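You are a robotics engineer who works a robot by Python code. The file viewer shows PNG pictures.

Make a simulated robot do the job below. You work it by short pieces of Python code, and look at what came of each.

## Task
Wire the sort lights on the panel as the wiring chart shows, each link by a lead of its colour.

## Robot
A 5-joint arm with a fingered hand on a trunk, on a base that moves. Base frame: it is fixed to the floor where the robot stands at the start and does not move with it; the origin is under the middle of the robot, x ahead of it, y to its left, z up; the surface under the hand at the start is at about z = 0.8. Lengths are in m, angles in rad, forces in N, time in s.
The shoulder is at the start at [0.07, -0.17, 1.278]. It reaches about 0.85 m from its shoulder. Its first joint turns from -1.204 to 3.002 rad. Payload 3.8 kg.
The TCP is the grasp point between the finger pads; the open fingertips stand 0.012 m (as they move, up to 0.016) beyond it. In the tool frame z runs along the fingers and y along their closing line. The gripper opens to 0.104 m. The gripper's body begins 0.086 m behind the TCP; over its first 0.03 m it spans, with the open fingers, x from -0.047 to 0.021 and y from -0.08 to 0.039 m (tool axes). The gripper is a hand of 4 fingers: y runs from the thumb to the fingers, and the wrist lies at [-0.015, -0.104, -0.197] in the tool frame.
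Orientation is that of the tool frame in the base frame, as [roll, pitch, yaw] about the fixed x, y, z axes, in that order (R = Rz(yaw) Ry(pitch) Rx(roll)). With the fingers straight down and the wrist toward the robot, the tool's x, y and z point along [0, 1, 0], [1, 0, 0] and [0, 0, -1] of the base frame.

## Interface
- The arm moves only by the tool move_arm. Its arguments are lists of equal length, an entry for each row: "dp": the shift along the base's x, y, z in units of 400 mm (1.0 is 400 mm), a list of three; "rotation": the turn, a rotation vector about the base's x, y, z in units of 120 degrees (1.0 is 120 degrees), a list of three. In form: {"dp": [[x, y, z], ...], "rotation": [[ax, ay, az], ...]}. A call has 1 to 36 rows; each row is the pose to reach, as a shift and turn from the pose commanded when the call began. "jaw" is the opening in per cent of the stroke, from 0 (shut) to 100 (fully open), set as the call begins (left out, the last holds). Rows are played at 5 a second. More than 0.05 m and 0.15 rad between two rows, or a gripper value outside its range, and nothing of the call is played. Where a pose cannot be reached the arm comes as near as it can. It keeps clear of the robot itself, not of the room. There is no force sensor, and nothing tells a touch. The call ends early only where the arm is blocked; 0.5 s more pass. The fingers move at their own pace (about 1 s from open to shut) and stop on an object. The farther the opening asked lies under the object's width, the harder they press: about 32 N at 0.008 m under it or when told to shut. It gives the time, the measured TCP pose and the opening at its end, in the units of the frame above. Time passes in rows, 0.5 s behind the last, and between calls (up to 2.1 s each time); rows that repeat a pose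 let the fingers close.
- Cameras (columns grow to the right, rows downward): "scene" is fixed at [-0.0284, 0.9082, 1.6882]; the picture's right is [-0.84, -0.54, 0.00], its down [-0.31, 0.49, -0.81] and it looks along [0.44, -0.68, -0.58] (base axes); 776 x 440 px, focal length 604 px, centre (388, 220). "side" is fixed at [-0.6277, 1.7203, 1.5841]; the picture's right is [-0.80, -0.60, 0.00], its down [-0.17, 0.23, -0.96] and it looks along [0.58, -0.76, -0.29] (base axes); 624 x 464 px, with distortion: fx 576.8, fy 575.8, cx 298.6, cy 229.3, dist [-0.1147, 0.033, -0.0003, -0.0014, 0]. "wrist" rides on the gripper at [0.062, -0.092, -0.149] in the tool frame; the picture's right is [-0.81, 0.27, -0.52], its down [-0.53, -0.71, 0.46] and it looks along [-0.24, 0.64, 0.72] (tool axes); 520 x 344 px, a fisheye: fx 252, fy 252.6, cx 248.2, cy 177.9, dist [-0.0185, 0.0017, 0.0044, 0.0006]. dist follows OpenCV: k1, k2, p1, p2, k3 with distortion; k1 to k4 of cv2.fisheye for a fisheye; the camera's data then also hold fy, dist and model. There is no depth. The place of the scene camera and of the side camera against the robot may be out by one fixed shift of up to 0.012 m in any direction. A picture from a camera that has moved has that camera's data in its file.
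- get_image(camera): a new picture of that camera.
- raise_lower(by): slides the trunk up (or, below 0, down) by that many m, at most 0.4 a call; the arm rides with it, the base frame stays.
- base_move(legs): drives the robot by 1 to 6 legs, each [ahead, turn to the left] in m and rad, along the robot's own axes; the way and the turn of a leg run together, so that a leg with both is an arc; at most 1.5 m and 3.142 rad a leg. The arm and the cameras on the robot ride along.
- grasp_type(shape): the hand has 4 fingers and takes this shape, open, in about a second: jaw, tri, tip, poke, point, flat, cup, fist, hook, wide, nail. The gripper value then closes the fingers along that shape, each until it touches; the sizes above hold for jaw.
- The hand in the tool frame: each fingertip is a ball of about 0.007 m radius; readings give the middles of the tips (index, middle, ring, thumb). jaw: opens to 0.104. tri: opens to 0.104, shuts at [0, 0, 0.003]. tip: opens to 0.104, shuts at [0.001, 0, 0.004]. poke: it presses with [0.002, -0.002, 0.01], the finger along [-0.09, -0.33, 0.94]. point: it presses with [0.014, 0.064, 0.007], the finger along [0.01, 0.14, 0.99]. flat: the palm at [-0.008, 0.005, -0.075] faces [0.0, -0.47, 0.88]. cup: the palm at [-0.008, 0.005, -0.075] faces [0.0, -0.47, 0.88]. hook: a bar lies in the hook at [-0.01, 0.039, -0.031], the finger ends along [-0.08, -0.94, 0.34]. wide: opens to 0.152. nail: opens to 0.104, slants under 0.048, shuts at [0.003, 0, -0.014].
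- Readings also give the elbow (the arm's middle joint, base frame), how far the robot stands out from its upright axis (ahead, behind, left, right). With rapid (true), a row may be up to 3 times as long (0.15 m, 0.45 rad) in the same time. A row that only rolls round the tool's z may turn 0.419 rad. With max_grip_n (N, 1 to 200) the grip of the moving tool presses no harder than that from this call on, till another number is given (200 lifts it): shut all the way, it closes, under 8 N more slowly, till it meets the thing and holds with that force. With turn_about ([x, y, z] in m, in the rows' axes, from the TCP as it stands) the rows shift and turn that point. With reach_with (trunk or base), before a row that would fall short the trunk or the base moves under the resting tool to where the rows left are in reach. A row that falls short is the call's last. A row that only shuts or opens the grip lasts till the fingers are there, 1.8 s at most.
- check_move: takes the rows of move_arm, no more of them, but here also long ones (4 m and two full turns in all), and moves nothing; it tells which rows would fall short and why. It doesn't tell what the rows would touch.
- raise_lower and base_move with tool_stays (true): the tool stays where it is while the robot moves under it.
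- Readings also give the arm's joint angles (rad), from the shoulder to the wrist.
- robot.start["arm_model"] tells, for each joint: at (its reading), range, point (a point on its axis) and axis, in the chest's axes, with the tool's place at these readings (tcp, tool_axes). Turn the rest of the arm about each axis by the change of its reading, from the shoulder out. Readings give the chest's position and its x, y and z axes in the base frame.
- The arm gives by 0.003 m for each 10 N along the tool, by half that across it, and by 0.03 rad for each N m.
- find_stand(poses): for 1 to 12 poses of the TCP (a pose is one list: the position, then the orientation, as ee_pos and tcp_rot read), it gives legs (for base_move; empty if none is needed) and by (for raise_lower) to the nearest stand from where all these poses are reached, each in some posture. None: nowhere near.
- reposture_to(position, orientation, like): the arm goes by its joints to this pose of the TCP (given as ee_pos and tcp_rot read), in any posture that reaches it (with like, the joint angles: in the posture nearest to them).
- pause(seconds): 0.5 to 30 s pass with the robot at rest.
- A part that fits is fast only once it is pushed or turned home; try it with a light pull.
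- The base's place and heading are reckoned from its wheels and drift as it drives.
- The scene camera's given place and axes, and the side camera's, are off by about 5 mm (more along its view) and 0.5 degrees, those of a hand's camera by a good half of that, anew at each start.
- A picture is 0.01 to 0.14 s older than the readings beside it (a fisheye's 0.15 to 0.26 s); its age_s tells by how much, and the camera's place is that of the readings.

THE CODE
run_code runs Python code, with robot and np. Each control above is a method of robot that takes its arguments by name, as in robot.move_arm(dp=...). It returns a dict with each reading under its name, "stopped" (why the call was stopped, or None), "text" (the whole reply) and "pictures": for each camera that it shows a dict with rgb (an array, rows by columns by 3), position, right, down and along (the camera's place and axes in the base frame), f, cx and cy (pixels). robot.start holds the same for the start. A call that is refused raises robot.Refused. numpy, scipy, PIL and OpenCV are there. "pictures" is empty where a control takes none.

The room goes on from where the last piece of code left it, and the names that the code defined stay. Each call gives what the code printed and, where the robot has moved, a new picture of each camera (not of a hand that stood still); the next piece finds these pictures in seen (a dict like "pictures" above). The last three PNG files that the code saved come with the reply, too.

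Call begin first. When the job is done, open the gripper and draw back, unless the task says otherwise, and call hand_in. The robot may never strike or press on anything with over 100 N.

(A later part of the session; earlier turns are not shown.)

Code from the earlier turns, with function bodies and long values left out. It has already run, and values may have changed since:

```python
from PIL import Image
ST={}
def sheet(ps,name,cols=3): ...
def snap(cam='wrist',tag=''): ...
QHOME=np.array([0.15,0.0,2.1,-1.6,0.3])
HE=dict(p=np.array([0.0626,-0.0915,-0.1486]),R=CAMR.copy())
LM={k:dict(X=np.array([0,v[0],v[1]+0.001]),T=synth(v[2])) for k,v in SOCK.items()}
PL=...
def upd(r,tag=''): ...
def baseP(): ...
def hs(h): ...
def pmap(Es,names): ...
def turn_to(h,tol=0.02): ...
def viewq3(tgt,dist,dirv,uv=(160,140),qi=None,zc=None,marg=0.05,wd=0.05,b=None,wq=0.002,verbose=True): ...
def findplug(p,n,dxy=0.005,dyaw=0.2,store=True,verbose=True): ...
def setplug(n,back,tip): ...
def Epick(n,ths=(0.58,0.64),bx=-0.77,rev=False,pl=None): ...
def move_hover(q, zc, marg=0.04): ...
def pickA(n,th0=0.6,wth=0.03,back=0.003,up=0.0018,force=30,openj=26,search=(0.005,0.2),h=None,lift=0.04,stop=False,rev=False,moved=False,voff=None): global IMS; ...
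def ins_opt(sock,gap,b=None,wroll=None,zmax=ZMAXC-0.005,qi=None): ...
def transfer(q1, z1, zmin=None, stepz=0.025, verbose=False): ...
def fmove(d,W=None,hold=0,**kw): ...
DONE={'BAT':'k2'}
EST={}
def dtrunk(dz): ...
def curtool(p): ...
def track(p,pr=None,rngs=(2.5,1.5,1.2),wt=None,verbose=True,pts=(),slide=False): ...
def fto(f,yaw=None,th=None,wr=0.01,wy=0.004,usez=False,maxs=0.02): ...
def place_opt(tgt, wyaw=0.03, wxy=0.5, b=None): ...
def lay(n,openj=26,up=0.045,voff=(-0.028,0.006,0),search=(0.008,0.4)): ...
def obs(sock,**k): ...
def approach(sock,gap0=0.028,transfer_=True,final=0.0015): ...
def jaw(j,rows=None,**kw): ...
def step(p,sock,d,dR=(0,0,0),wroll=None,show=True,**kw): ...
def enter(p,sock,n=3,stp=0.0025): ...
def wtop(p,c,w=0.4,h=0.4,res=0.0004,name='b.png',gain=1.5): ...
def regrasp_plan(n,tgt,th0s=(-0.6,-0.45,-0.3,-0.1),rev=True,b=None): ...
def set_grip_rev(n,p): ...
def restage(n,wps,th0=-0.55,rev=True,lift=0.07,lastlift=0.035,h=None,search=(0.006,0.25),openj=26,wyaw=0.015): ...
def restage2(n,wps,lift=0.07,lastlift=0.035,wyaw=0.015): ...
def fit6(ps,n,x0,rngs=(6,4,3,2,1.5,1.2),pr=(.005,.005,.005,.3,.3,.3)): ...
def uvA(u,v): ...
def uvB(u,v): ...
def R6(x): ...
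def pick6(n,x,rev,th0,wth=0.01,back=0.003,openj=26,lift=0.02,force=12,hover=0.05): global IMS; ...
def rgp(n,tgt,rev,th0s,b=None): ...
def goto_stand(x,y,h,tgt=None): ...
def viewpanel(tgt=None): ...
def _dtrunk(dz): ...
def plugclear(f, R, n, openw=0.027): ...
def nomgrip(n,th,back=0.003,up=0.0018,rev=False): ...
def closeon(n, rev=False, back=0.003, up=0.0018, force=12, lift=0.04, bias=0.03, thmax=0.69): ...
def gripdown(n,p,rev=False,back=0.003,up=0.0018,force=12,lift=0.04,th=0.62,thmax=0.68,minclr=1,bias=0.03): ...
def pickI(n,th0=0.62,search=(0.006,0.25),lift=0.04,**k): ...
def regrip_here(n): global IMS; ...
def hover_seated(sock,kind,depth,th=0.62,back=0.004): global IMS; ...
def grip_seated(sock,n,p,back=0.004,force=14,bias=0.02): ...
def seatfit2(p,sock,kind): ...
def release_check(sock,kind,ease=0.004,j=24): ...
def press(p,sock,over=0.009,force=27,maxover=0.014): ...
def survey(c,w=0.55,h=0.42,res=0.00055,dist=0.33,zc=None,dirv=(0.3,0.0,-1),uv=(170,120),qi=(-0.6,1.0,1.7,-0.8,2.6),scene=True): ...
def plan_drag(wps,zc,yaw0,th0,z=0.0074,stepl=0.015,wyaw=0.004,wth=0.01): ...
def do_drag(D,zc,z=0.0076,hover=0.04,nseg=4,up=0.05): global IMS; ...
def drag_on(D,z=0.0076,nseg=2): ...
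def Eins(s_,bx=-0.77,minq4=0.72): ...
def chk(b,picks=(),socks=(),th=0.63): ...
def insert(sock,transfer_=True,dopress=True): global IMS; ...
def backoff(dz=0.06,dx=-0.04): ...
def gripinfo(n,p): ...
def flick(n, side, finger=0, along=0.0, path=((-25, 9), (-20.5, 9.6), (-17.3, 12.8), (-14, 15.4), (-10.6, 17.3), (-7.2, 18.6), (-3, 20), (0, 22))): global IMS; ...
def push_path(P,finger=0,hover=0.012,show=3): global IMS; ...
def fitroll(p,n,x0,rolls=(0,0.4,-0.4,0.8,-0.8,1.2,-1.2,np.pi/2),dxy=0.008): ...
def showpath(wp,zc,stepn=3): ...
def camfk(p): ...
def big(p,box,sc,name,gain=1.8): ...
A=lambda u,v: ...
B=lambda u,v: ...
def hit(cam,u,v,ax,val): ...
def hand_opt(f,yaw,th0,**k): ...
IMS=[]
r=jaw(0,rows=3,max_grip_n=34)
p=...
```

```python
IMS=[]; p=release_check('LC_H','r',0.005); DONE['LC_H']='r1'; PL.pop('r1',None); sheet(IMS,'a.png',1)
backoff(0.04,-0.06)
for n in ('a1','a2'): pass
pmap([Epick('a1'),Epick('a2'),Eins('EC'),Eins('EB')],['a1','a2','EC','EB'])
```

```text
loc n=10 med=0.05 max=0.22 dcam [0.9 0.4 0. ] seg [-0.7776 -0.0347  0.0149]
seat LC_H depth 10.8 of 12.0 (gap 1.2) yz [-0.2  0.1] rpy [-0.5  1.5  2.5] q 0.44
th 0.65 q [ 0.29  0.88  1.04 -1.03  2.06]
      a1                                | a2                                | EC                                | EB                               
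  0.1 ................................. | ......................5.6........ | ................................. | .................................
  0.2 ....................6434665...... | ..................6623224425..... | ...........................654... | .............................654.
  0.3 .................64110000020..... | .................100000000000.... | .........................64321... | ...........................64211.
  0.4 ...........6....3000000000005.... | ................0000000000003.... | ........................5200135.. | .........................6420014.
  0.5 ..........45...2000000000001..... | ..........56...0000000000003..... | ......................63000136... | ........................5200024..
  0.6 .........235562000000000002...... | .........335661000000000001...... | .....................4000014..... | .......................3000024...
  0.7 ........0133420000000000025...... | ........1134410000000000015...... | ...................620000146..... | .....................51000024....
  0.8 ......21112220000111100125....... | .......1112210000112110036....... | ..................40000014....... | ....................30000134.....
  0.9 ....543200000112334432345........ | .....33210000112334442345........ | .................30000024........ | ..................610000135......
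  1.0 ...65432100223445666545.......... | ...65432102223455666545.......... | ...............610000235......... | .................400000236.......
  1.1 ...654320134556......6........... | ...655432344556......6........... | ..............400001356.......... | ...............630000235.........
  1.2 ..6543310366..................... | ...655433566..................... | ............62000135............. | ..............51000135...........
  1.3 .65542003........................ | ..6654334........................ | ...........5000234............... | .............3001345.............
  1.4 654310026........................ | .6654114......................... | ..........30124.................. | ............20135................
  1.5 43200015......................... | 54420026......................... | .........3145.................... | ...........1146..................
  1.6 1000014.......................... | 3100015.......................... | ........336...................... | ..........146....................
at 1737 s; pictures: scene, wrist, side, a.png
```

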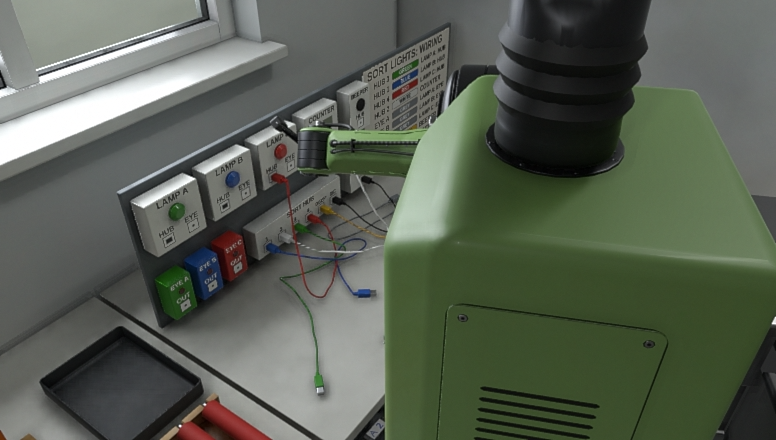

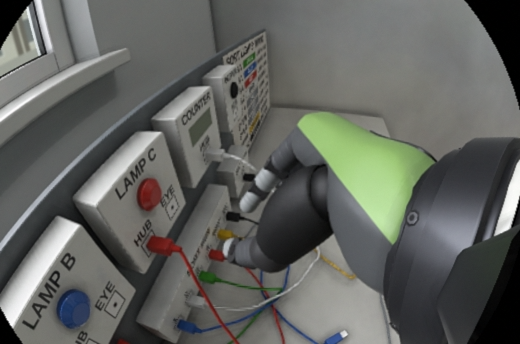

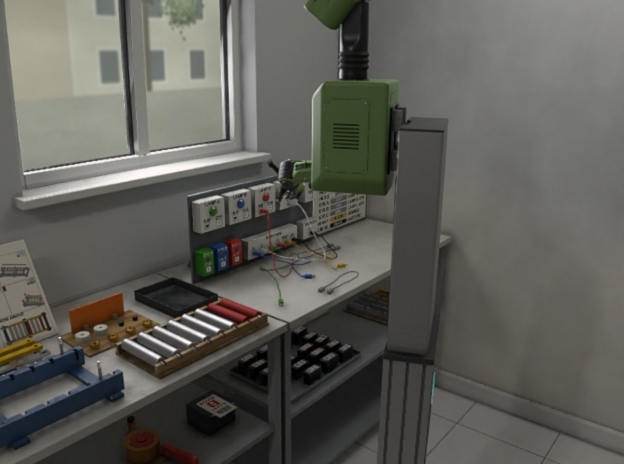

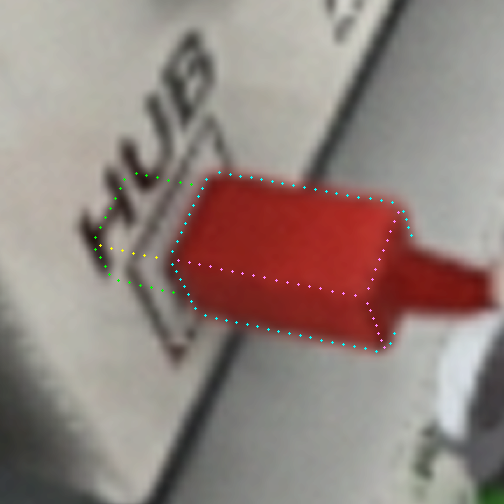

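```python
b=baseP()
for h_ in (0.3,0.41,0.55): chk((b[0],b[1],h_),['a1','a2'],['EC','LC_E'])
```

```text
stand [-0.79  0.58  0.3 ]
   a1 q [-0.87  1.38  1.19  0.8   1.86] zc 1.237 err [-0.  0.  0.] dyaw -0.00 th 0.63 roll -0.00 [(-3, 'a2:tip'), (10, 'table')] [(0.032, 'palm2'), (0.284, 'palm2'), (0.711, 'fore')]
   a2 q [-0.9   1.33  1.18  0.84  1.79] zc 1.253 err [-0.  0.  0.] dyaw -0.00 th 0.63 roll -0.00 [(-3, 'a1:tip'), (10, 'table')] [(0.032, 'palm2'), (0.314, 'palm2'), (0.703, 'fore')]
   EC q [ 0.66  0.69  1.49 -1.64  1.75] zc 1.068 err [-1.7 -1.9  0.1] dyaw 0.08 th 0.64 roll 0.09
   EC q [ 0.78  0.64  1.24 -1.52  1.65] zc 1.089 err [-3.  -2.4  0. ] dyaw 0.12 th 0.59 roll 0.14
   LC_E q [ 0.61  0.81  0.77 -0.92  1.77] zc 1.375 err [-0. -0.  0.] dyaw 0.00 th 0.63 roll 0.00
   LC_E q [ 0.96  0.83  0.7  -1.12  1.47] zc 1.246 err [-1.8  0.1  0. ] dyaw 0.04 th 0.58 roll 0.03
stand [-0.79  0.58  0.41]
   a1 q [-0.87  1.24  1.05  0.87  1.81] zc 1.268 err [-0.  0.  0.] dyaw -0.00 th 0.63 roll -0.00 [(-3, 'a2:tip'), (10, 'table')] [(0.032, 'palm2'), (0.284, 'palm2'), (0.711, 'fore')]
   a2 q [-0.9   1.2   1.03  0.92  1.74] zc 1.280 err [-0.  0.  0.] dyaw -0.00 th 0.63 roll -0.00 [(-3, 'a1:tip'), (10, 'table')] [(0.032, 'palm2'), (0.314, 'palm2'), (0.703, 'fore')]
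   EC q [ 0.58  0.85  1.54 -1.73  1.85] zc 1.052 err [-0.2 -0.2  0. ] dyaw 0.01 th 0.63 roll 0.01
   EC q [ 0.69  0.78  1.29 -1.59  1.75] zc 1.084 err [-1.6 -1.1  0. ] dyaw 0.05 th 0.57 roll 0.07
   LC_E q [ 0.54  0.85  0.51 -0.68  1.88] zc 1.437 err [-0.   0.1  0. ] dyaw -0.00 th 0.63 roll -0.00
   LC_E q [ 0.83  0.91  0.52 -0.94  1.6 ] zc 1.323 err [0. 0. 0.] dyaw -0.00 th 0.55 roll -0.00
stand [-0.79  0.58  0.55]
   a1 q [-0.85  1.08  0.83  1.    1.75] zc 1.298 err [-0.  0.  0.] dyaw -0.00 th 0.63 roll -0.00 [(-3, 'a2:tip'), (10, 'table')] [(0.032, 'palm2'), (0.284, 'palm2'), (0.711, 'fore')]
   a2 q [-0.88  1.05  0.82  1.04  1.69] zc 1.307 err [-0.  0.  0.] dyaw -0.00 th 0.63 roll -0.00 [(-3, 'a1:tip'), (10, 'table')] [(0.032, 'palm2'), (0.314, 'palm2'), (0.703, 'fore')]
   EC q [ 0.15  0.86  1.27 -1.28  2.26] zc 1.259 err [-0. -0.  0.] dyaw 0.00 th 0.63 roll 0.00
   EC q [ 0.39  0.85  1.11 -1.34  2.04] zc 1.220 err [-0. -0.  0.] dyaw 0.00 th 0.55 roll 0.00
   LC_E q [ 0.45  0.93  0.3  -0.51  2.02] zc 1.463 err [-0.2  0.7 -0. ] dyaw -0.02 th 0.64 roll -0.04
   LC_E q [ 0.73  1.    0.3  -0.75  1.73] zc 1.371 err [0.5 0.7 0. ] dyaw -0.03 th 0.55 roll -0.05
at 1737 s; pictures: none, as the robot has not moved
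```

```python
fmove([-0.08,0,0],W=np.eye(3)*0.005)
p=goto_stand(baseP()[0],baseP()[1],0.55)
p=pickA('a1',th0=0.62,openj=21,stop=True,search=(0.008,0.25))
IMS.append(findplug(p,'a2',0.008,0.25)); sheet(IMS,'a.png',2)
```

```text
base [-0.7846  0.5798  0.5522] t 1746.7
view q [-0.55  1.33  1.61 -0.51 -0.04] tcp [-0.087  0.255  1.051] cam [-0.266  0.266  1.099] pix [169. 110.] [(0.23, 'tip'), (0.065, 'tip'), (0.863, 'upper')]
loc n=19 med=0.06 max=0.11 dcam [-0.8 -0.2 -0.7] seg [-0.7781 -0.0352  0.0154]
base [-0.7855  0.579   0.5525]
pick a1 q [-0.84  1.06  0.83  0.97  1.75] zc 1.307 err [-0.  0.  0.] dyaw -0.00 th 0.62 roll -0.00
loc n=19 med=0.05 max=0.25 dcam [1.6 0.8 0.5] seg [-0.7771 -0.0351  0.0161]
a1 [-0.3469  0.1827  1.7438] moved [-1.2  3.5  1. ] score 9.1 q 0.45
a2 [-0.3789  0.1762  1.8285] moved [-1.2  2.5  4.1] score 7.3 q 0.36
at 1759 s; pictures: scene, wrist, side, a.png
```

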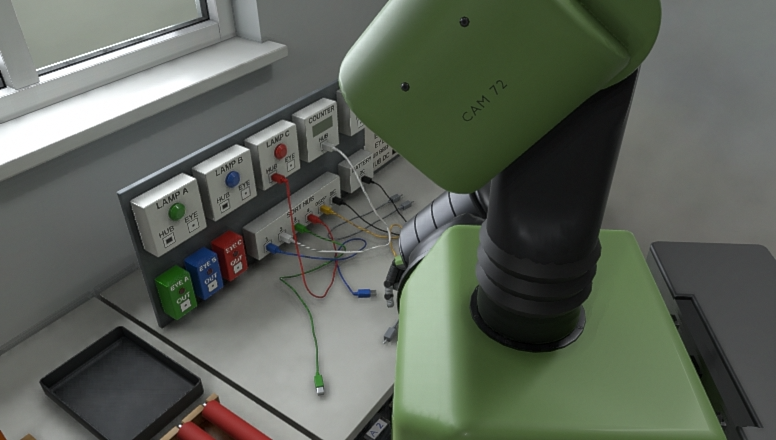

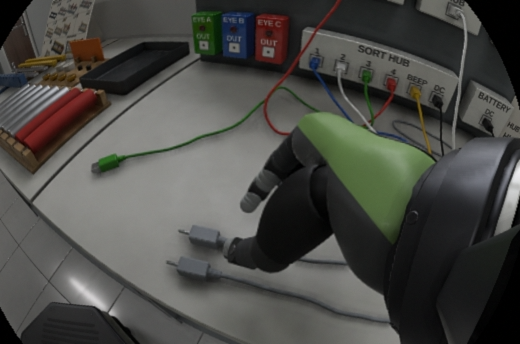

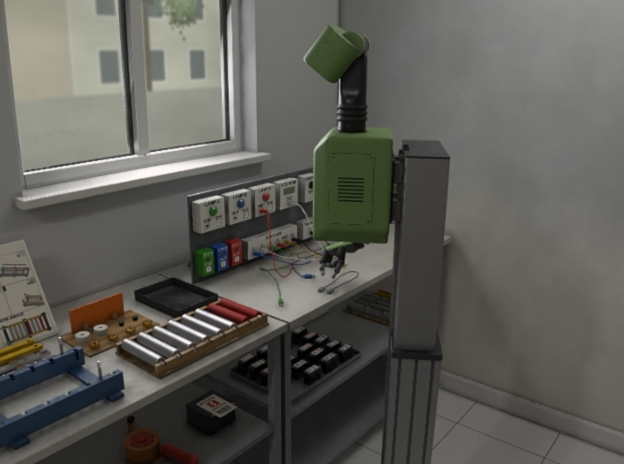

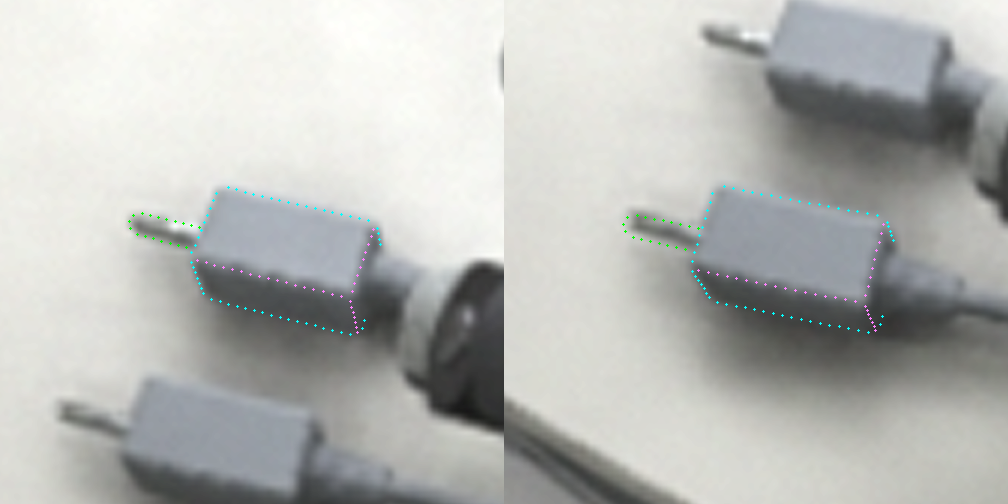

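```python
p=gripdown('a1',p,th=0.62,minclr=-1); gripinfo('a1',p)
```

```text
replan q [-0.86  1.08  0.85  0.99  1.74] zc 1.301 err [-0.  0.  0.] dyaw -0.00 th 0.62 roll -0.00
clear [(-1, 'a2:tip'), (11, 'table')]
  align d [-0.7 -0.2  0. ] dR [-0.  1.  3.] dz 0.0 left [-0.  1. -0.]
err(along,left,up) [-0.3  0.4 20.3] dyaw -0.001 th 0.62 roll -0.000
a1 [-0.3466  0.1829  1.7702] moved [0.3 0.2 1.5] score 0.0 q 0.38
err(along,left,up) [-0.1  0.5  0.5] dyaw -0.026 th 0.62 roll 0.001
  square: dz -5.6 left [-0.  0. -0.]
a1 [-0.3464  0.1831  1.7747] moved [0.2 0.2 0.3] score 0.0 q 0.37
err(along,left,up) [ 0.4 -0.2  0.3] dyaw -0.003 th 0.62 roll 0.000
grip 0.0106 [0.001, 0.0109, 0.0044] [0.0009, -0.0142, 0.0024]
a1 [-0.348   0.1835  1.8483] moved [-1.7  0.4  4.2] score 5.8 q 0.52
grip 0.0109
grip: pinch in plug frame [-3.8 -1.1  1.5] yaw in hand 0.038 q 0.58
  inhand d(mm) [-1.1  0.2 -0.1] rot(deg r,p,y) [-0.1 -0.7 -0.6] q 0.58
skew -0.027 pinch [-2.6 -1.3  1.5] th 0.61
at 1773 s; pictures: scene, wrist, side, g.png
```

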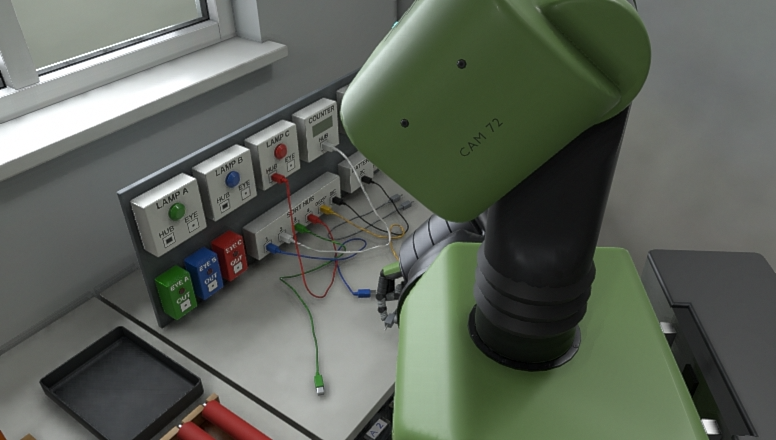

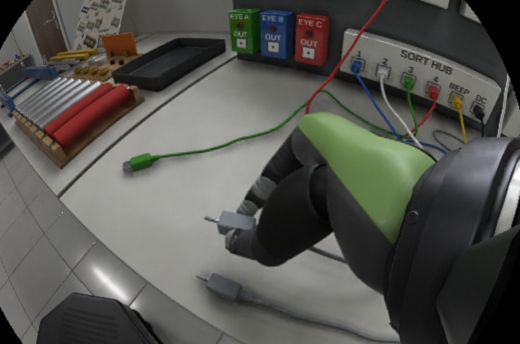

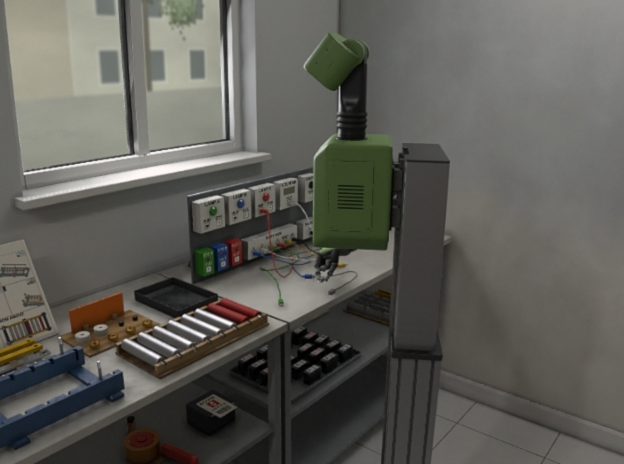

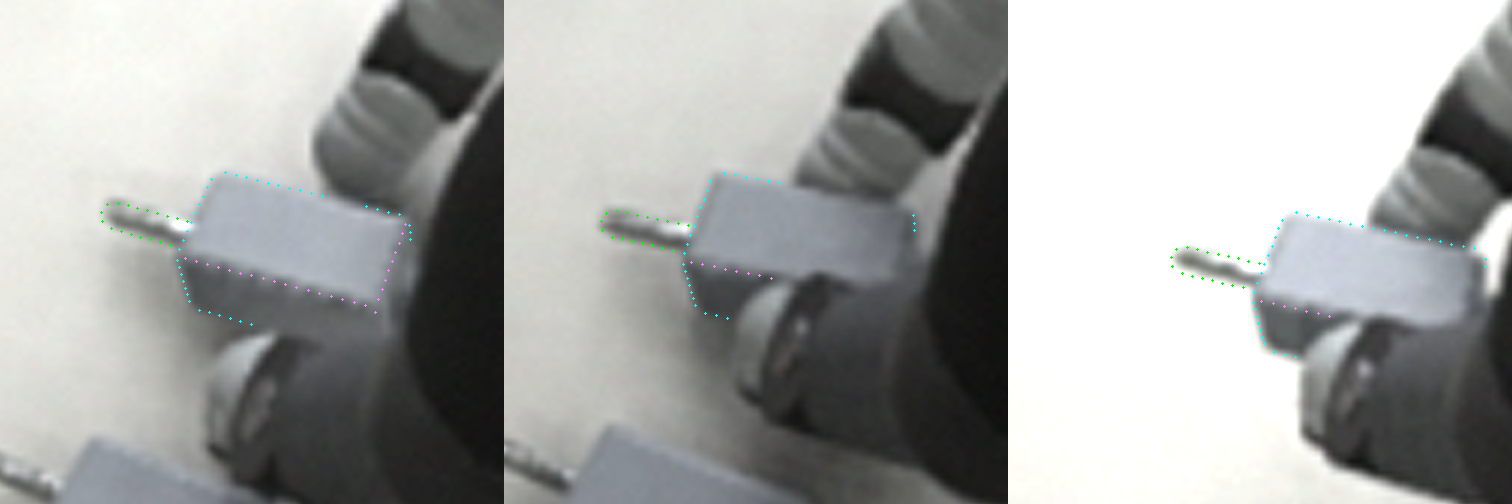

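```python
jaw(0,rows=2,max_grip_n=14); dtrunk(0.06)
q1,z1=ins_opt('EC',0.06); transfer(q1,z1+0.035,verbose=True); IMS=[]; p=obs('EC'); sheet(IMS[-1:],'a.png',1)
```

```text
ins EC q [-0.01  0.85  1.36 -1.3   2.39] zc 1.300 err [-0. -0.  0.] [0. 0. 0.] [(0.061, 'ring'), (0.097, 'cam'), (0.936, 'palm2')]
    [-0.295  0.194  0.905]
    [-0.243  0.208  0.893]
    [-0.191  0.221  0.897]
    [-0.14   0.231  0.918]
    [-0.09   0.246  0.909]
  inhand d(mm) [-1.1  0.5 -0.1] rot(deg r,p,y) [-0.1 -2.  -0.5] q 0.46
tip(x,y,z) [-59.95  -0.17  35.3 ]  roll,pitch,yaw [ 0.5 -1.2  0.1] n 14
at 1790 s; pictures: scene, wrist, side, a.png
```

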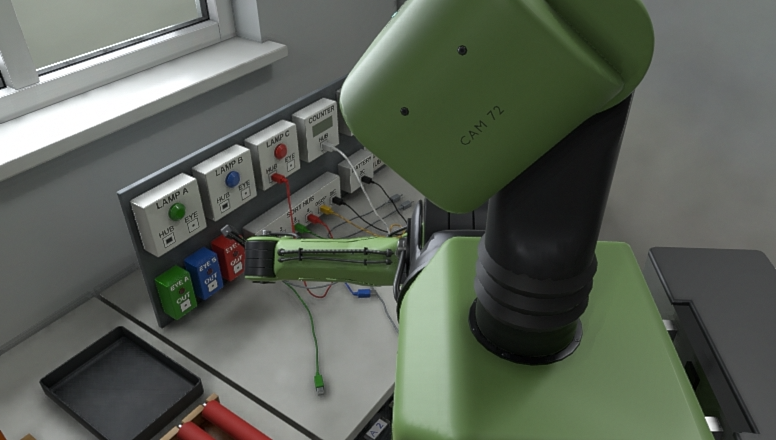

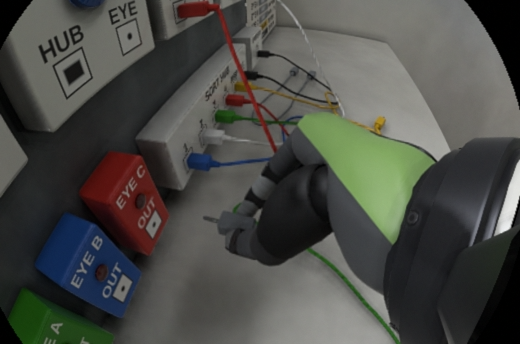

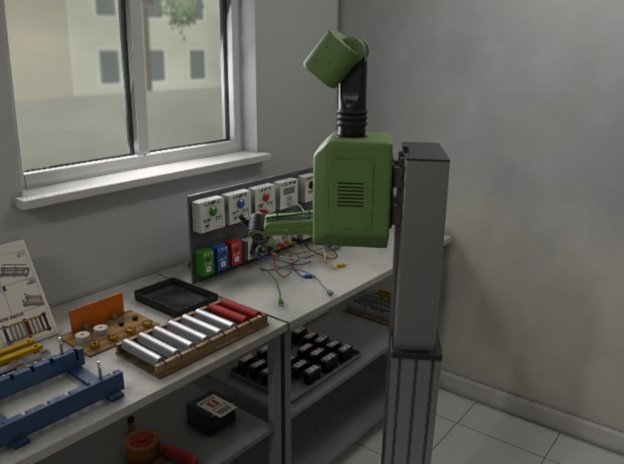

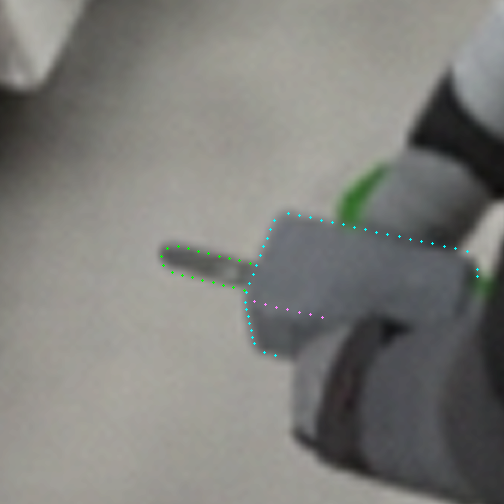

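```python
print(LM['EC']['X'],LM['H1']['X'])
p=insert('EC',dopress=False)
```

```text
[-0.      0.2473  0.8579] [-0.      0.1575  0.8579]
ins EC q [ 0.14  0.84  1.25 -1.3   2.27] zc 1.281 err [-0.  0.  0.] [0. 0. 0.] [(0.062, 'ring'), (0.061, 'cam'), (0.936, 'palm2')]
  inhand d(mm) [-0.8  0.2 -0. ] rot(deg r,p,y) [ 0.1 -2.8 -0.6] q 0.44
tip(x,y,z) [-28.19  -0.52  -0.33]  roll,pitch,yaw [ 0.5 -0.6 -0.3] n 9
  move [16.2  0.5  0.3] dz -20.2 left deg [0. 0. 0.]
  inhand d(mm) [-1.   0.4 -0.1] rot(deg r,p,y) [ 0.  -0.9 -0.1] q 0.42
tip(x,y,z) [-11.97  -0.31  -1.77]  roll,pitch,yaw [0.  1.7 0.2] n 8
  move [2.  0.3 1.8] dz -8.5 left deg [0. 0. 0.]
  inhand d(mm) [-1.   0.5 -0.1] rot(deg r,p,y) [ 0.1 -2.  -0.4] q 0.46
tip(x,y,z) [-10.77   0.83   0.07]  roll,pitch,yaw [-0.2 -0.9  0. ] n 7
  move [ 6.8 -0.8 -0.1] dz 0.0 left deg [0.2 0.  0. ]
  inhand d(mm) [-0.9  0.4 -0.1] rot(deg r,p,y) [ 0.  -1.6 -0.1] q 0.40
tip(x,y,z) [-5.07  0.09  0.04]  roll,pitch,yaw [0.  0.2 0.4] n 7
  move [ 3.6 -0.1 -0. ] dz 0.0 left deg [0.6 0.  0. ]
  inhand d(mm) [-0.5  0.2  0. ] rot(deg r,p,y) [ 0.  -2.4 -0.7] q 0.37
tip(x,y,z) [-0.57 -0.22 -0.3 ]  roll,pitch,yaw [ 0.6 -0.4 -0.5] n 6
hand th 0.58 q [ 0.26  0.84  1.18 -1.32  2.18]
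cmd 1.9 n 5 lag [ 0.4 -0.5  1. ] | inhand [-0.6  0.8 -0. ] [-0.   1.1  0.6] q 0.39 | tip(x,y,z) [1.77 0.36 0.11]  roll,pitch,yaw [0.9 0.4 0.1]
cmd 4.4 n 5 lag [-0.3 -0.3 -0.5] | inhand [-1.1  0.5 -0. ] [-0.   1.6  0.7] q 0.40 | tip(x,y,z) [ 3.33 -0.12 -0.66]  roll,pitch,yaw [1.1 1.  0.3]
cmd 6.9 n 2 lag [-1.3  0.1 -0.3] | inhand [-1.5  0.4 -0. ] [0.  1.  0.9] q 0.41 | tip(x,y,z) [ 4.23  0.01 -0.58]  roll,pitch,yaw [1.4 0.6 0.4]
entered True
at 1815 s; pictures: scene, wrist, side, a.png
```

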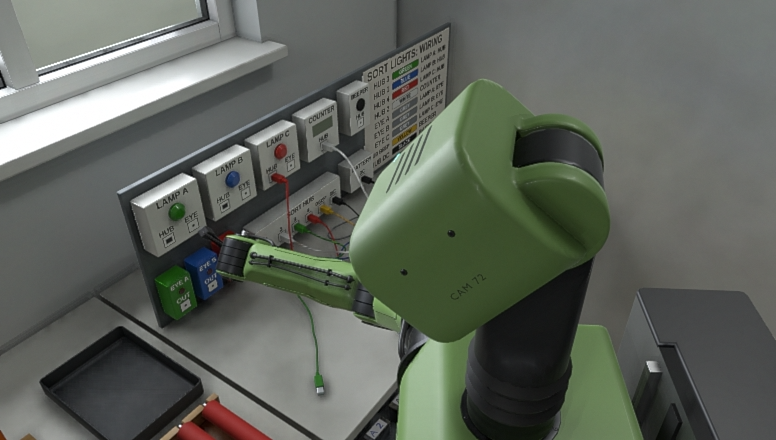

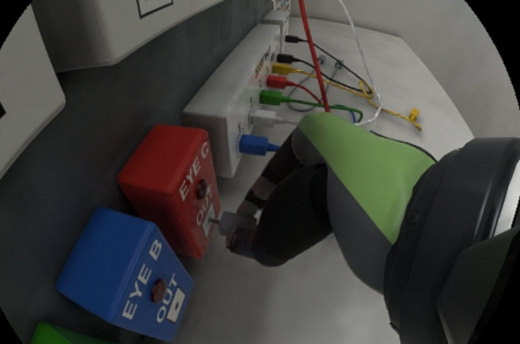

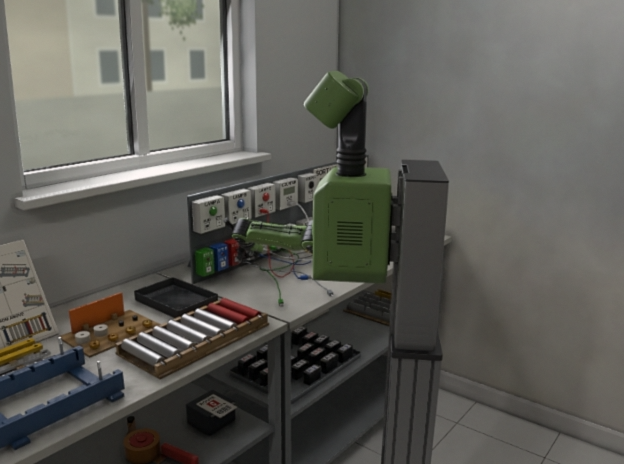

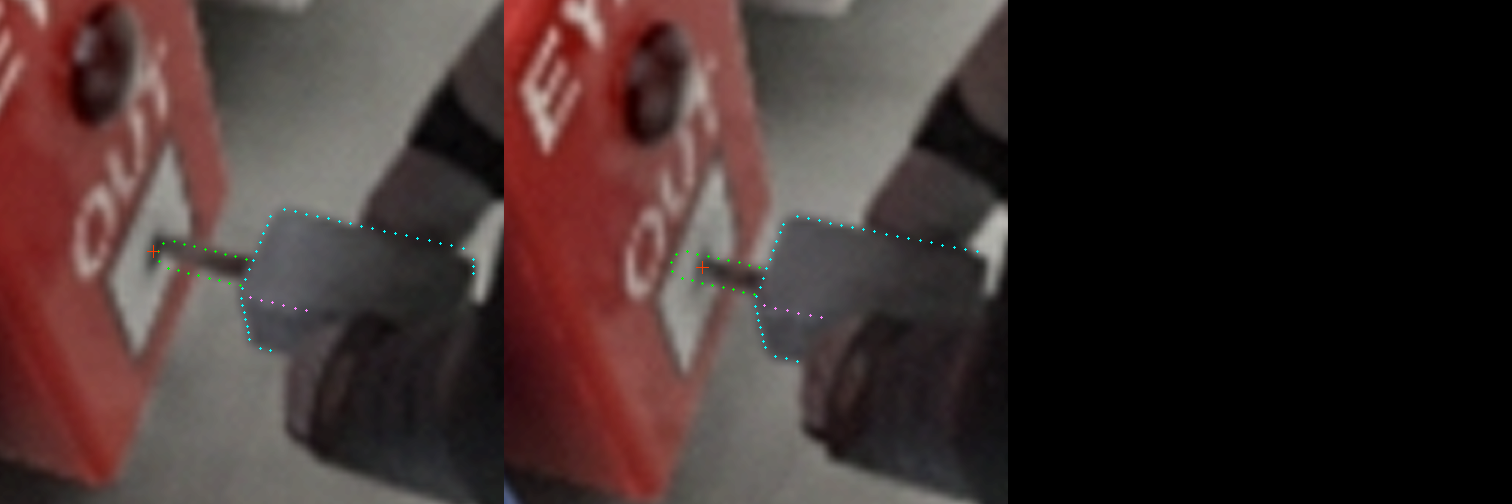

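```python
IMS=[]; p=press(p,'EC',force=32); sheet(IMS[-6:],'a.png',3)
```

```text
cmd 9.5 n 3 lag [ 0.1  0.5 -0.1] | inhand [-1.2 -0.2  0. ] [0.2 0.5 0.4] q 0.27 | tip(x,y,z) [ 7.24 -0.39 -0.43]  roll,pitch,yaw [ 1.7  0.2 -0.1]
cmd 12.1 n 3 lag [-0.7 -0.3 -0.2] | inhand [-0.3 -0.2  0. ] [0.2 0.3 0.9] q 0.22 | tip(x,y,z) [ 9.96 -0.32 -0.48]  roll,pitch,yaw [ 2.  -0.1  0.4]
cmd 14.7 n 2 lag [-1.1  0.3 -0.8] | inhand [ 1.3 -0.2  0. ] [ 0.2 -0.3 -0.5] q 0.20 | tip(x,y,z) [13.04 -0.82 -1.04]  roll,pitch,yaw [ 2.3 -0.5 -1. ]
cmd 17.2 n 3 lag [ 0.9 -0.   0.2] | inhand [ 0.8 -0.2  0. ] [ 0.1 -0.1  0.4] q 0.28 | tip(x,y,z) [16.04 -0.4  -0.91]  roll,pitch,yaw [ 2.5 -0.5 -0. ]
cmd 19.8 n 2 lag [-1.  -0.1 -0.3] | inhand [-0.5 -0.2  0. ] [0.  0.5 0.5] q 0.28 | tip(x,y,z) [16.25 -0.38 -1.44]  roll,pitch,yaw [2.7 0.3 0. ]
cmd 22.4 n 1 lag [ 0.  0. -0.] | inhand [-0.4 -0.1  0. ] [0.1 0.6 1.5] q 0.29 | tip(x,y,z) [18.87  0.18 -1.48]  roll,pitch,yaw [3.1 0.3 1. ]
loc n=8 med=0.13 max=0.38 dcam [-0.5 -0.4  0.6] seg [-0.7774 -0.0346  0.0152]
seat EC depth 13.3 of 14.0 (gap 0.7) yz [-0.   0.1] rpy [6.2 0.6 0.4] q 0.43
th 0.59 q [ 0.16  0.87  1.3  -1.38  2.26]
at 1828 s; pictures: scene, wrist, side, a.png
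```

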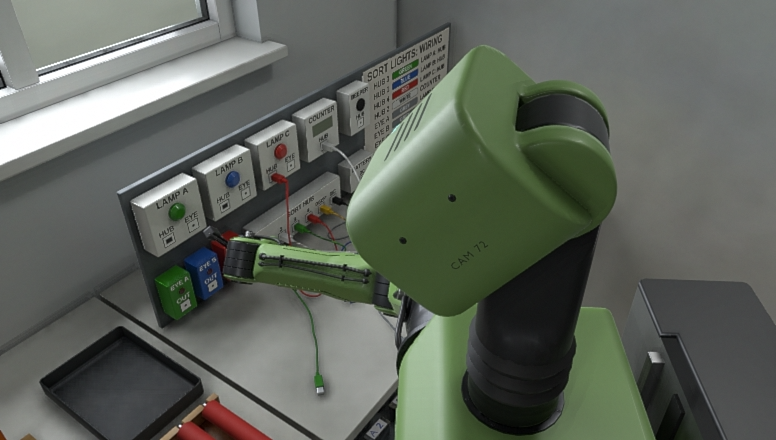

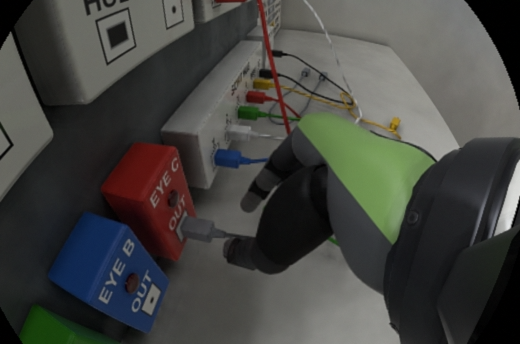

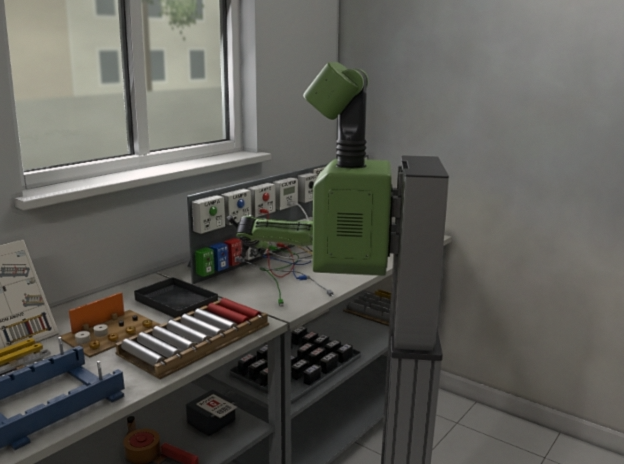

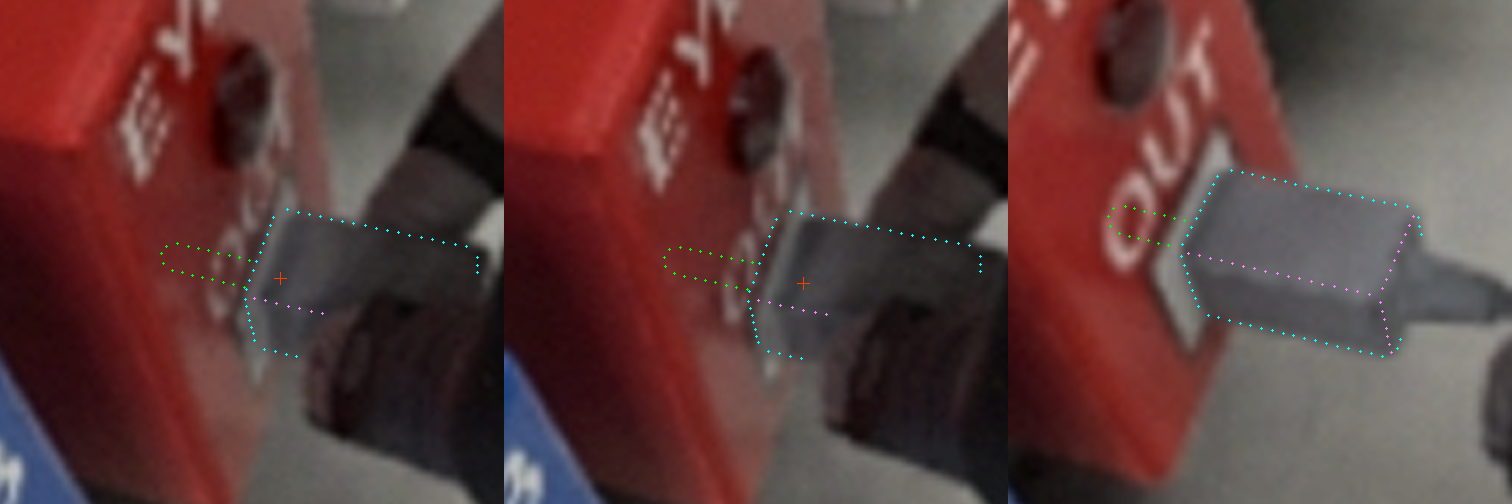

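```python
backoff(0.07,-0.05)
p=survey((-0.25,0.13),w=0.6,h=0.42,res=0.0006)
```

```text
view q [-1.1   1.11  1.92 -1.09  2.95] tcp [-0.388  0.208  0.884] cam [-0.399  0.29   1.05 ] pix [173. 141.] [(0.07, 'tip'), (0.367, 'cam'), (0.828, 'upper')]
loc n=6 med=0.05 max=0.09 dcam [0.3 0.5 1.1] seg [-0.7776 -0.0344  0.0148]
at 1836 s; pictures: scene, wrist, side, a.png, b.png
```

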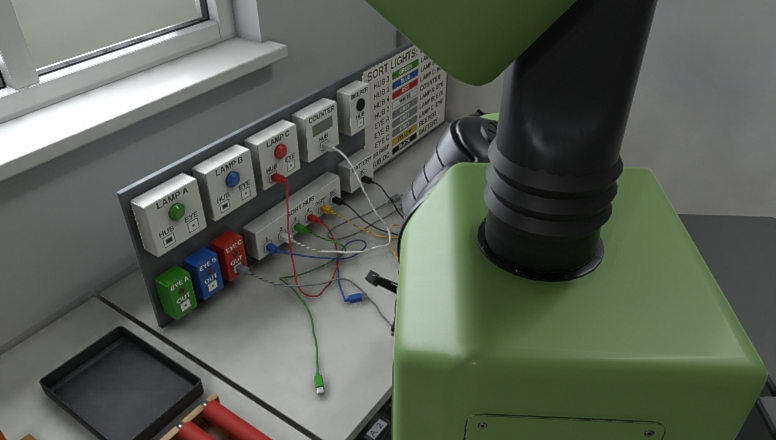

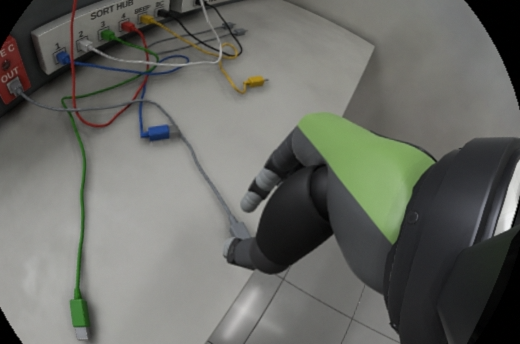

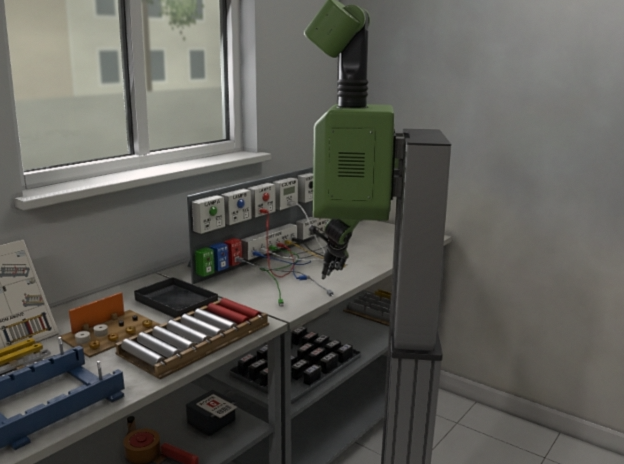

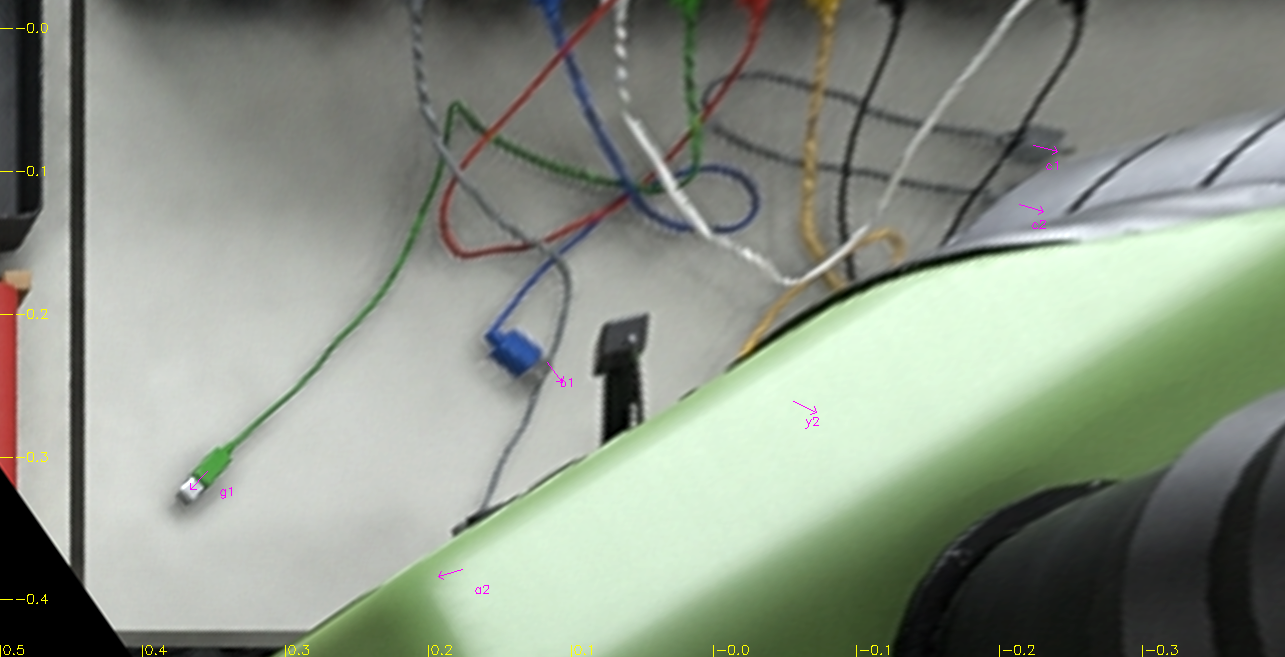

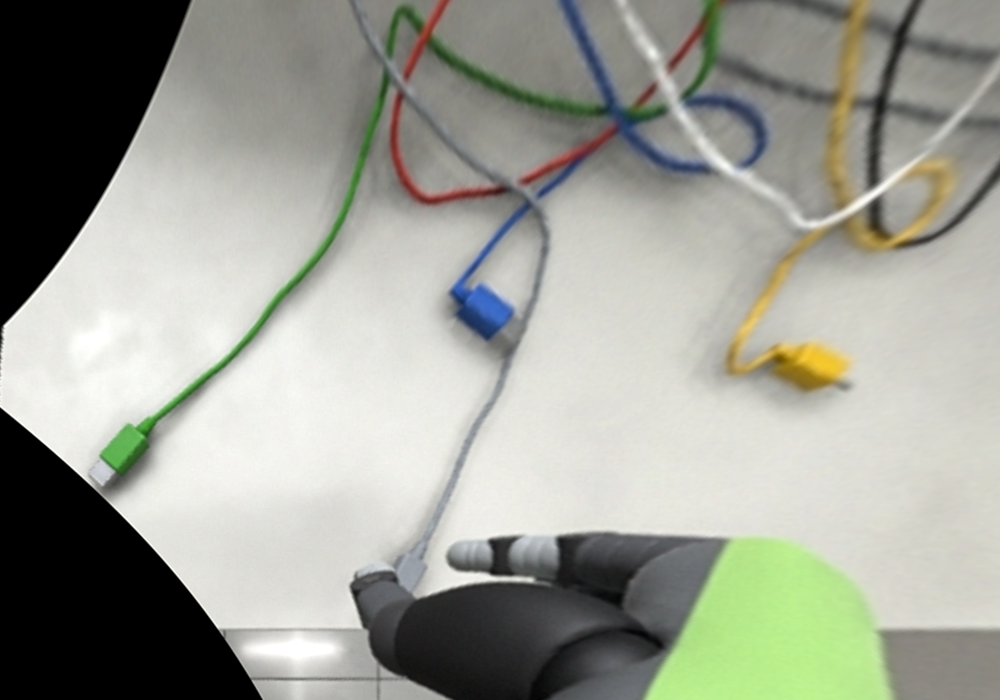

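```python
setplug('b1',(465,297),(516,335))
p=survey((-0.36,0.17),w=0.36,h=0.25,res=0.00036,dist=0.3,uv=(150,150),scene=False)
```

```text
b1 [-0.226  0.141 -2.211]
view q [-1.1   0.87  2.07 -1.3   2.95] tcp [-0.479  0.234  0.877] cam [-0.461  0.311  1.045] pix [151. 155.] [(0.077, 'tip'), (0.429, 'cam'), (0.834, 'upper')]
localize: too few 1
at 1838 s; pictures: scene, wrist, side, b.png
```

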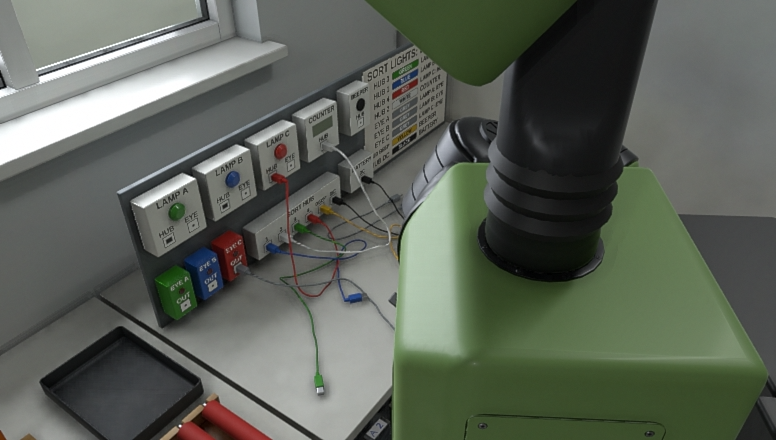

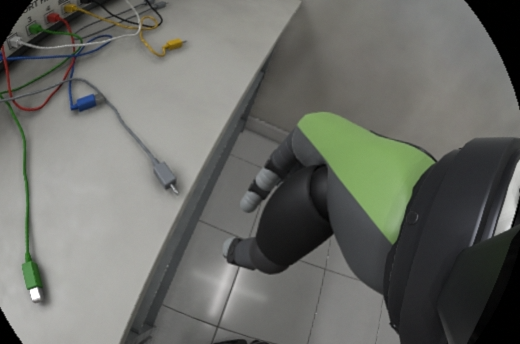

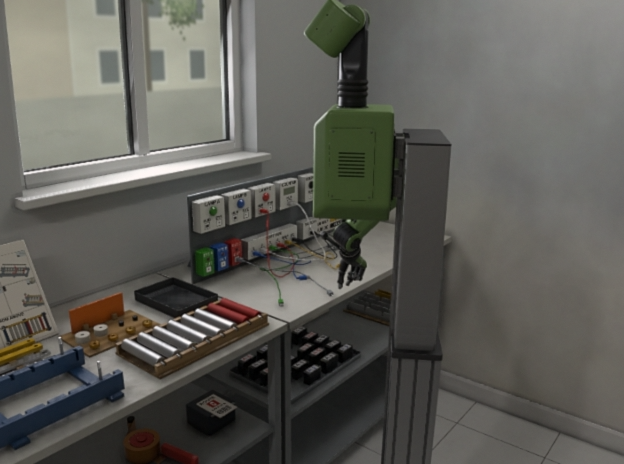

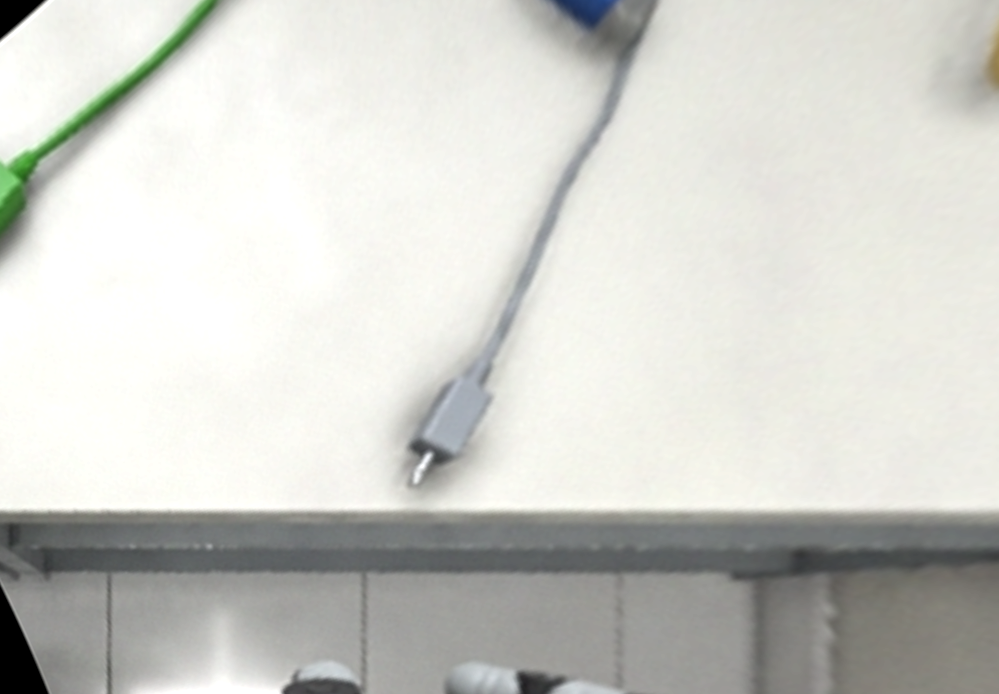

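```python
setplug('a2',(472,384),(414,486)); im=findplug(p,'a2',0.006,0.2); sheet([im],'a.png',1)
for bx in (-0.77,-0.73): pmap([Epick('a2',bx=bx),Eins('LC_E',bx=bx),Epick('g1',bx=bx)],['a2','LC_E','g1'])
```

```text
a2 [-0.386  0.187  2.625]
a2 [-0.3869  0.1881  2.6407] moved [-1.3  1.2  0.9] score 8.5 q 0.33
      a2                                | LC_E                              | g1                               
  0.2 ................................. | ......................654........ | .................................
  0.3 ................................. | .....................53211....... | .................................
  0.4 ................................. | ...................5310002....... | .................................
  0.5 ................................. | .................641000233....... | .................................
  0.6 ....................4465.66...... | ................51001236......... | ......................66441214...
  0.7 ................5556564555....... | ...............30002456.......... | ....................5210000113...
  0.8 ..............53244465556........ | .............5100246............. | .................541001000000....
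  0.9 ............6521243554545........ | ............400246............... | ................421000000000.....
  1.0 ...........4200122445544......... | ..........630146................. | ...............4000000000001.....
  1.1 .........64000012333333.......... | .........51036................... | .............43000000000001......
  1.2 ........510000011222233.......... | ........3015..................... | ............30000000000001.......
  1.3 .......520000000021211........... | ......6203....................... | ...........200000000000124.......
  1.4 ......4000000000001111........... | .....5015........................ | .........6100000000000134........
  1.5 .....300000000000000............. | ....403.......................... | ........4100000122222245.........
  1.6 ...52000000011110112............. | ....26........................... | .......3000001334444566..........
      a2                                | LC_E                              | g1                               
 -0.0 ................................. | .........................6....... | .................................
  0.1 ................................. | .......................5433...... | .................................
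  0.2 ................................. | .....................642100...... | .................................
  0.3 ................................. | ....................5200012...... | .................................
  0.4 ................................. | ..................630001253...... | .................................
  0.5 .....................66....5..... | .................41000234........ | .......................6.56456...
  0.6 ..................55......6...... | ................30002345......... | ....................65320421114..
  0.7 ...............64356..66.6....... | ...............200245............ | ...................43001121122...
  0.8 ..............3135566.6.66....... | .............610146.............. | .................5310000211211...
  0.9 .............122356556666........ | ............50036................ | ................2000001010101....
  1.0 ...........50113344455555........ | ...........4025.................. | ..66..........43000000001100.....
  1.1 .........640001334445555......... | .........6214.................... | .............400000000000002.....
  1.2 ........510000122334434.......... | ........4136..................... | ............31000000000000.......
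  1.3 .......300000011123233........... | ......6315....................... | ...........100000000000013.......
  1.4 ......2000000000011111........... | .....413......................... | .........5000000011211124........
  1.5 .....1000000000000011............ | ....204.......................... | ........4000001233433344.........
  1.6 ...42000000111211001............. | ...126........................... | .......3000012345555456..........
at 1838 s; pictures: a.png
```

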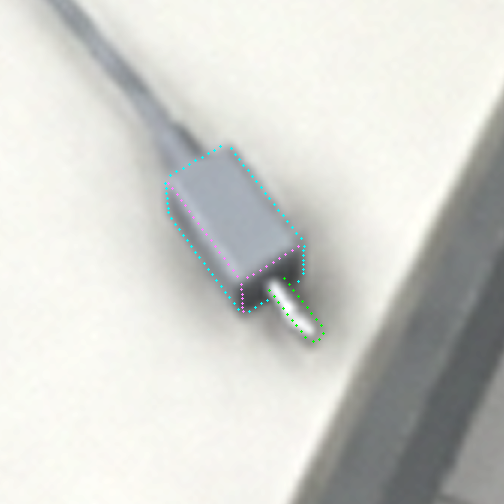

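```python
move_hover(np.array(QHOME),1.42); turn_to(1.57); EST.clear()
q=viewq3([-0.38,0.95,0.2],0.95,[0.28,0.1,-1],uv=(170,130),qi=QHOME,zc=1.42,marg=0.08); move_hover(q,1.42)
upd(robot.pause(seconds=0.6)); pU=camfk(snap())
Image.fromarray(np.clip(255*(pU['rgb']/255.)**0.7*1.2,0,255).astype(np.uint8)).resize((1300,860),Image.LANCZOS).save('a.png')
```

```text
view q [-0.38  0.35  2.34 -1.96  0.56] tcp [-0.512  0.802  0.963] cam [-0.612  0.84   1.115] pix [170. 131.] [(0.105, 'tip'), (0.453, 'upper'), (1.234, 'upper')]
at 1851 s; pictures: scene, wrist, side, a.png
```

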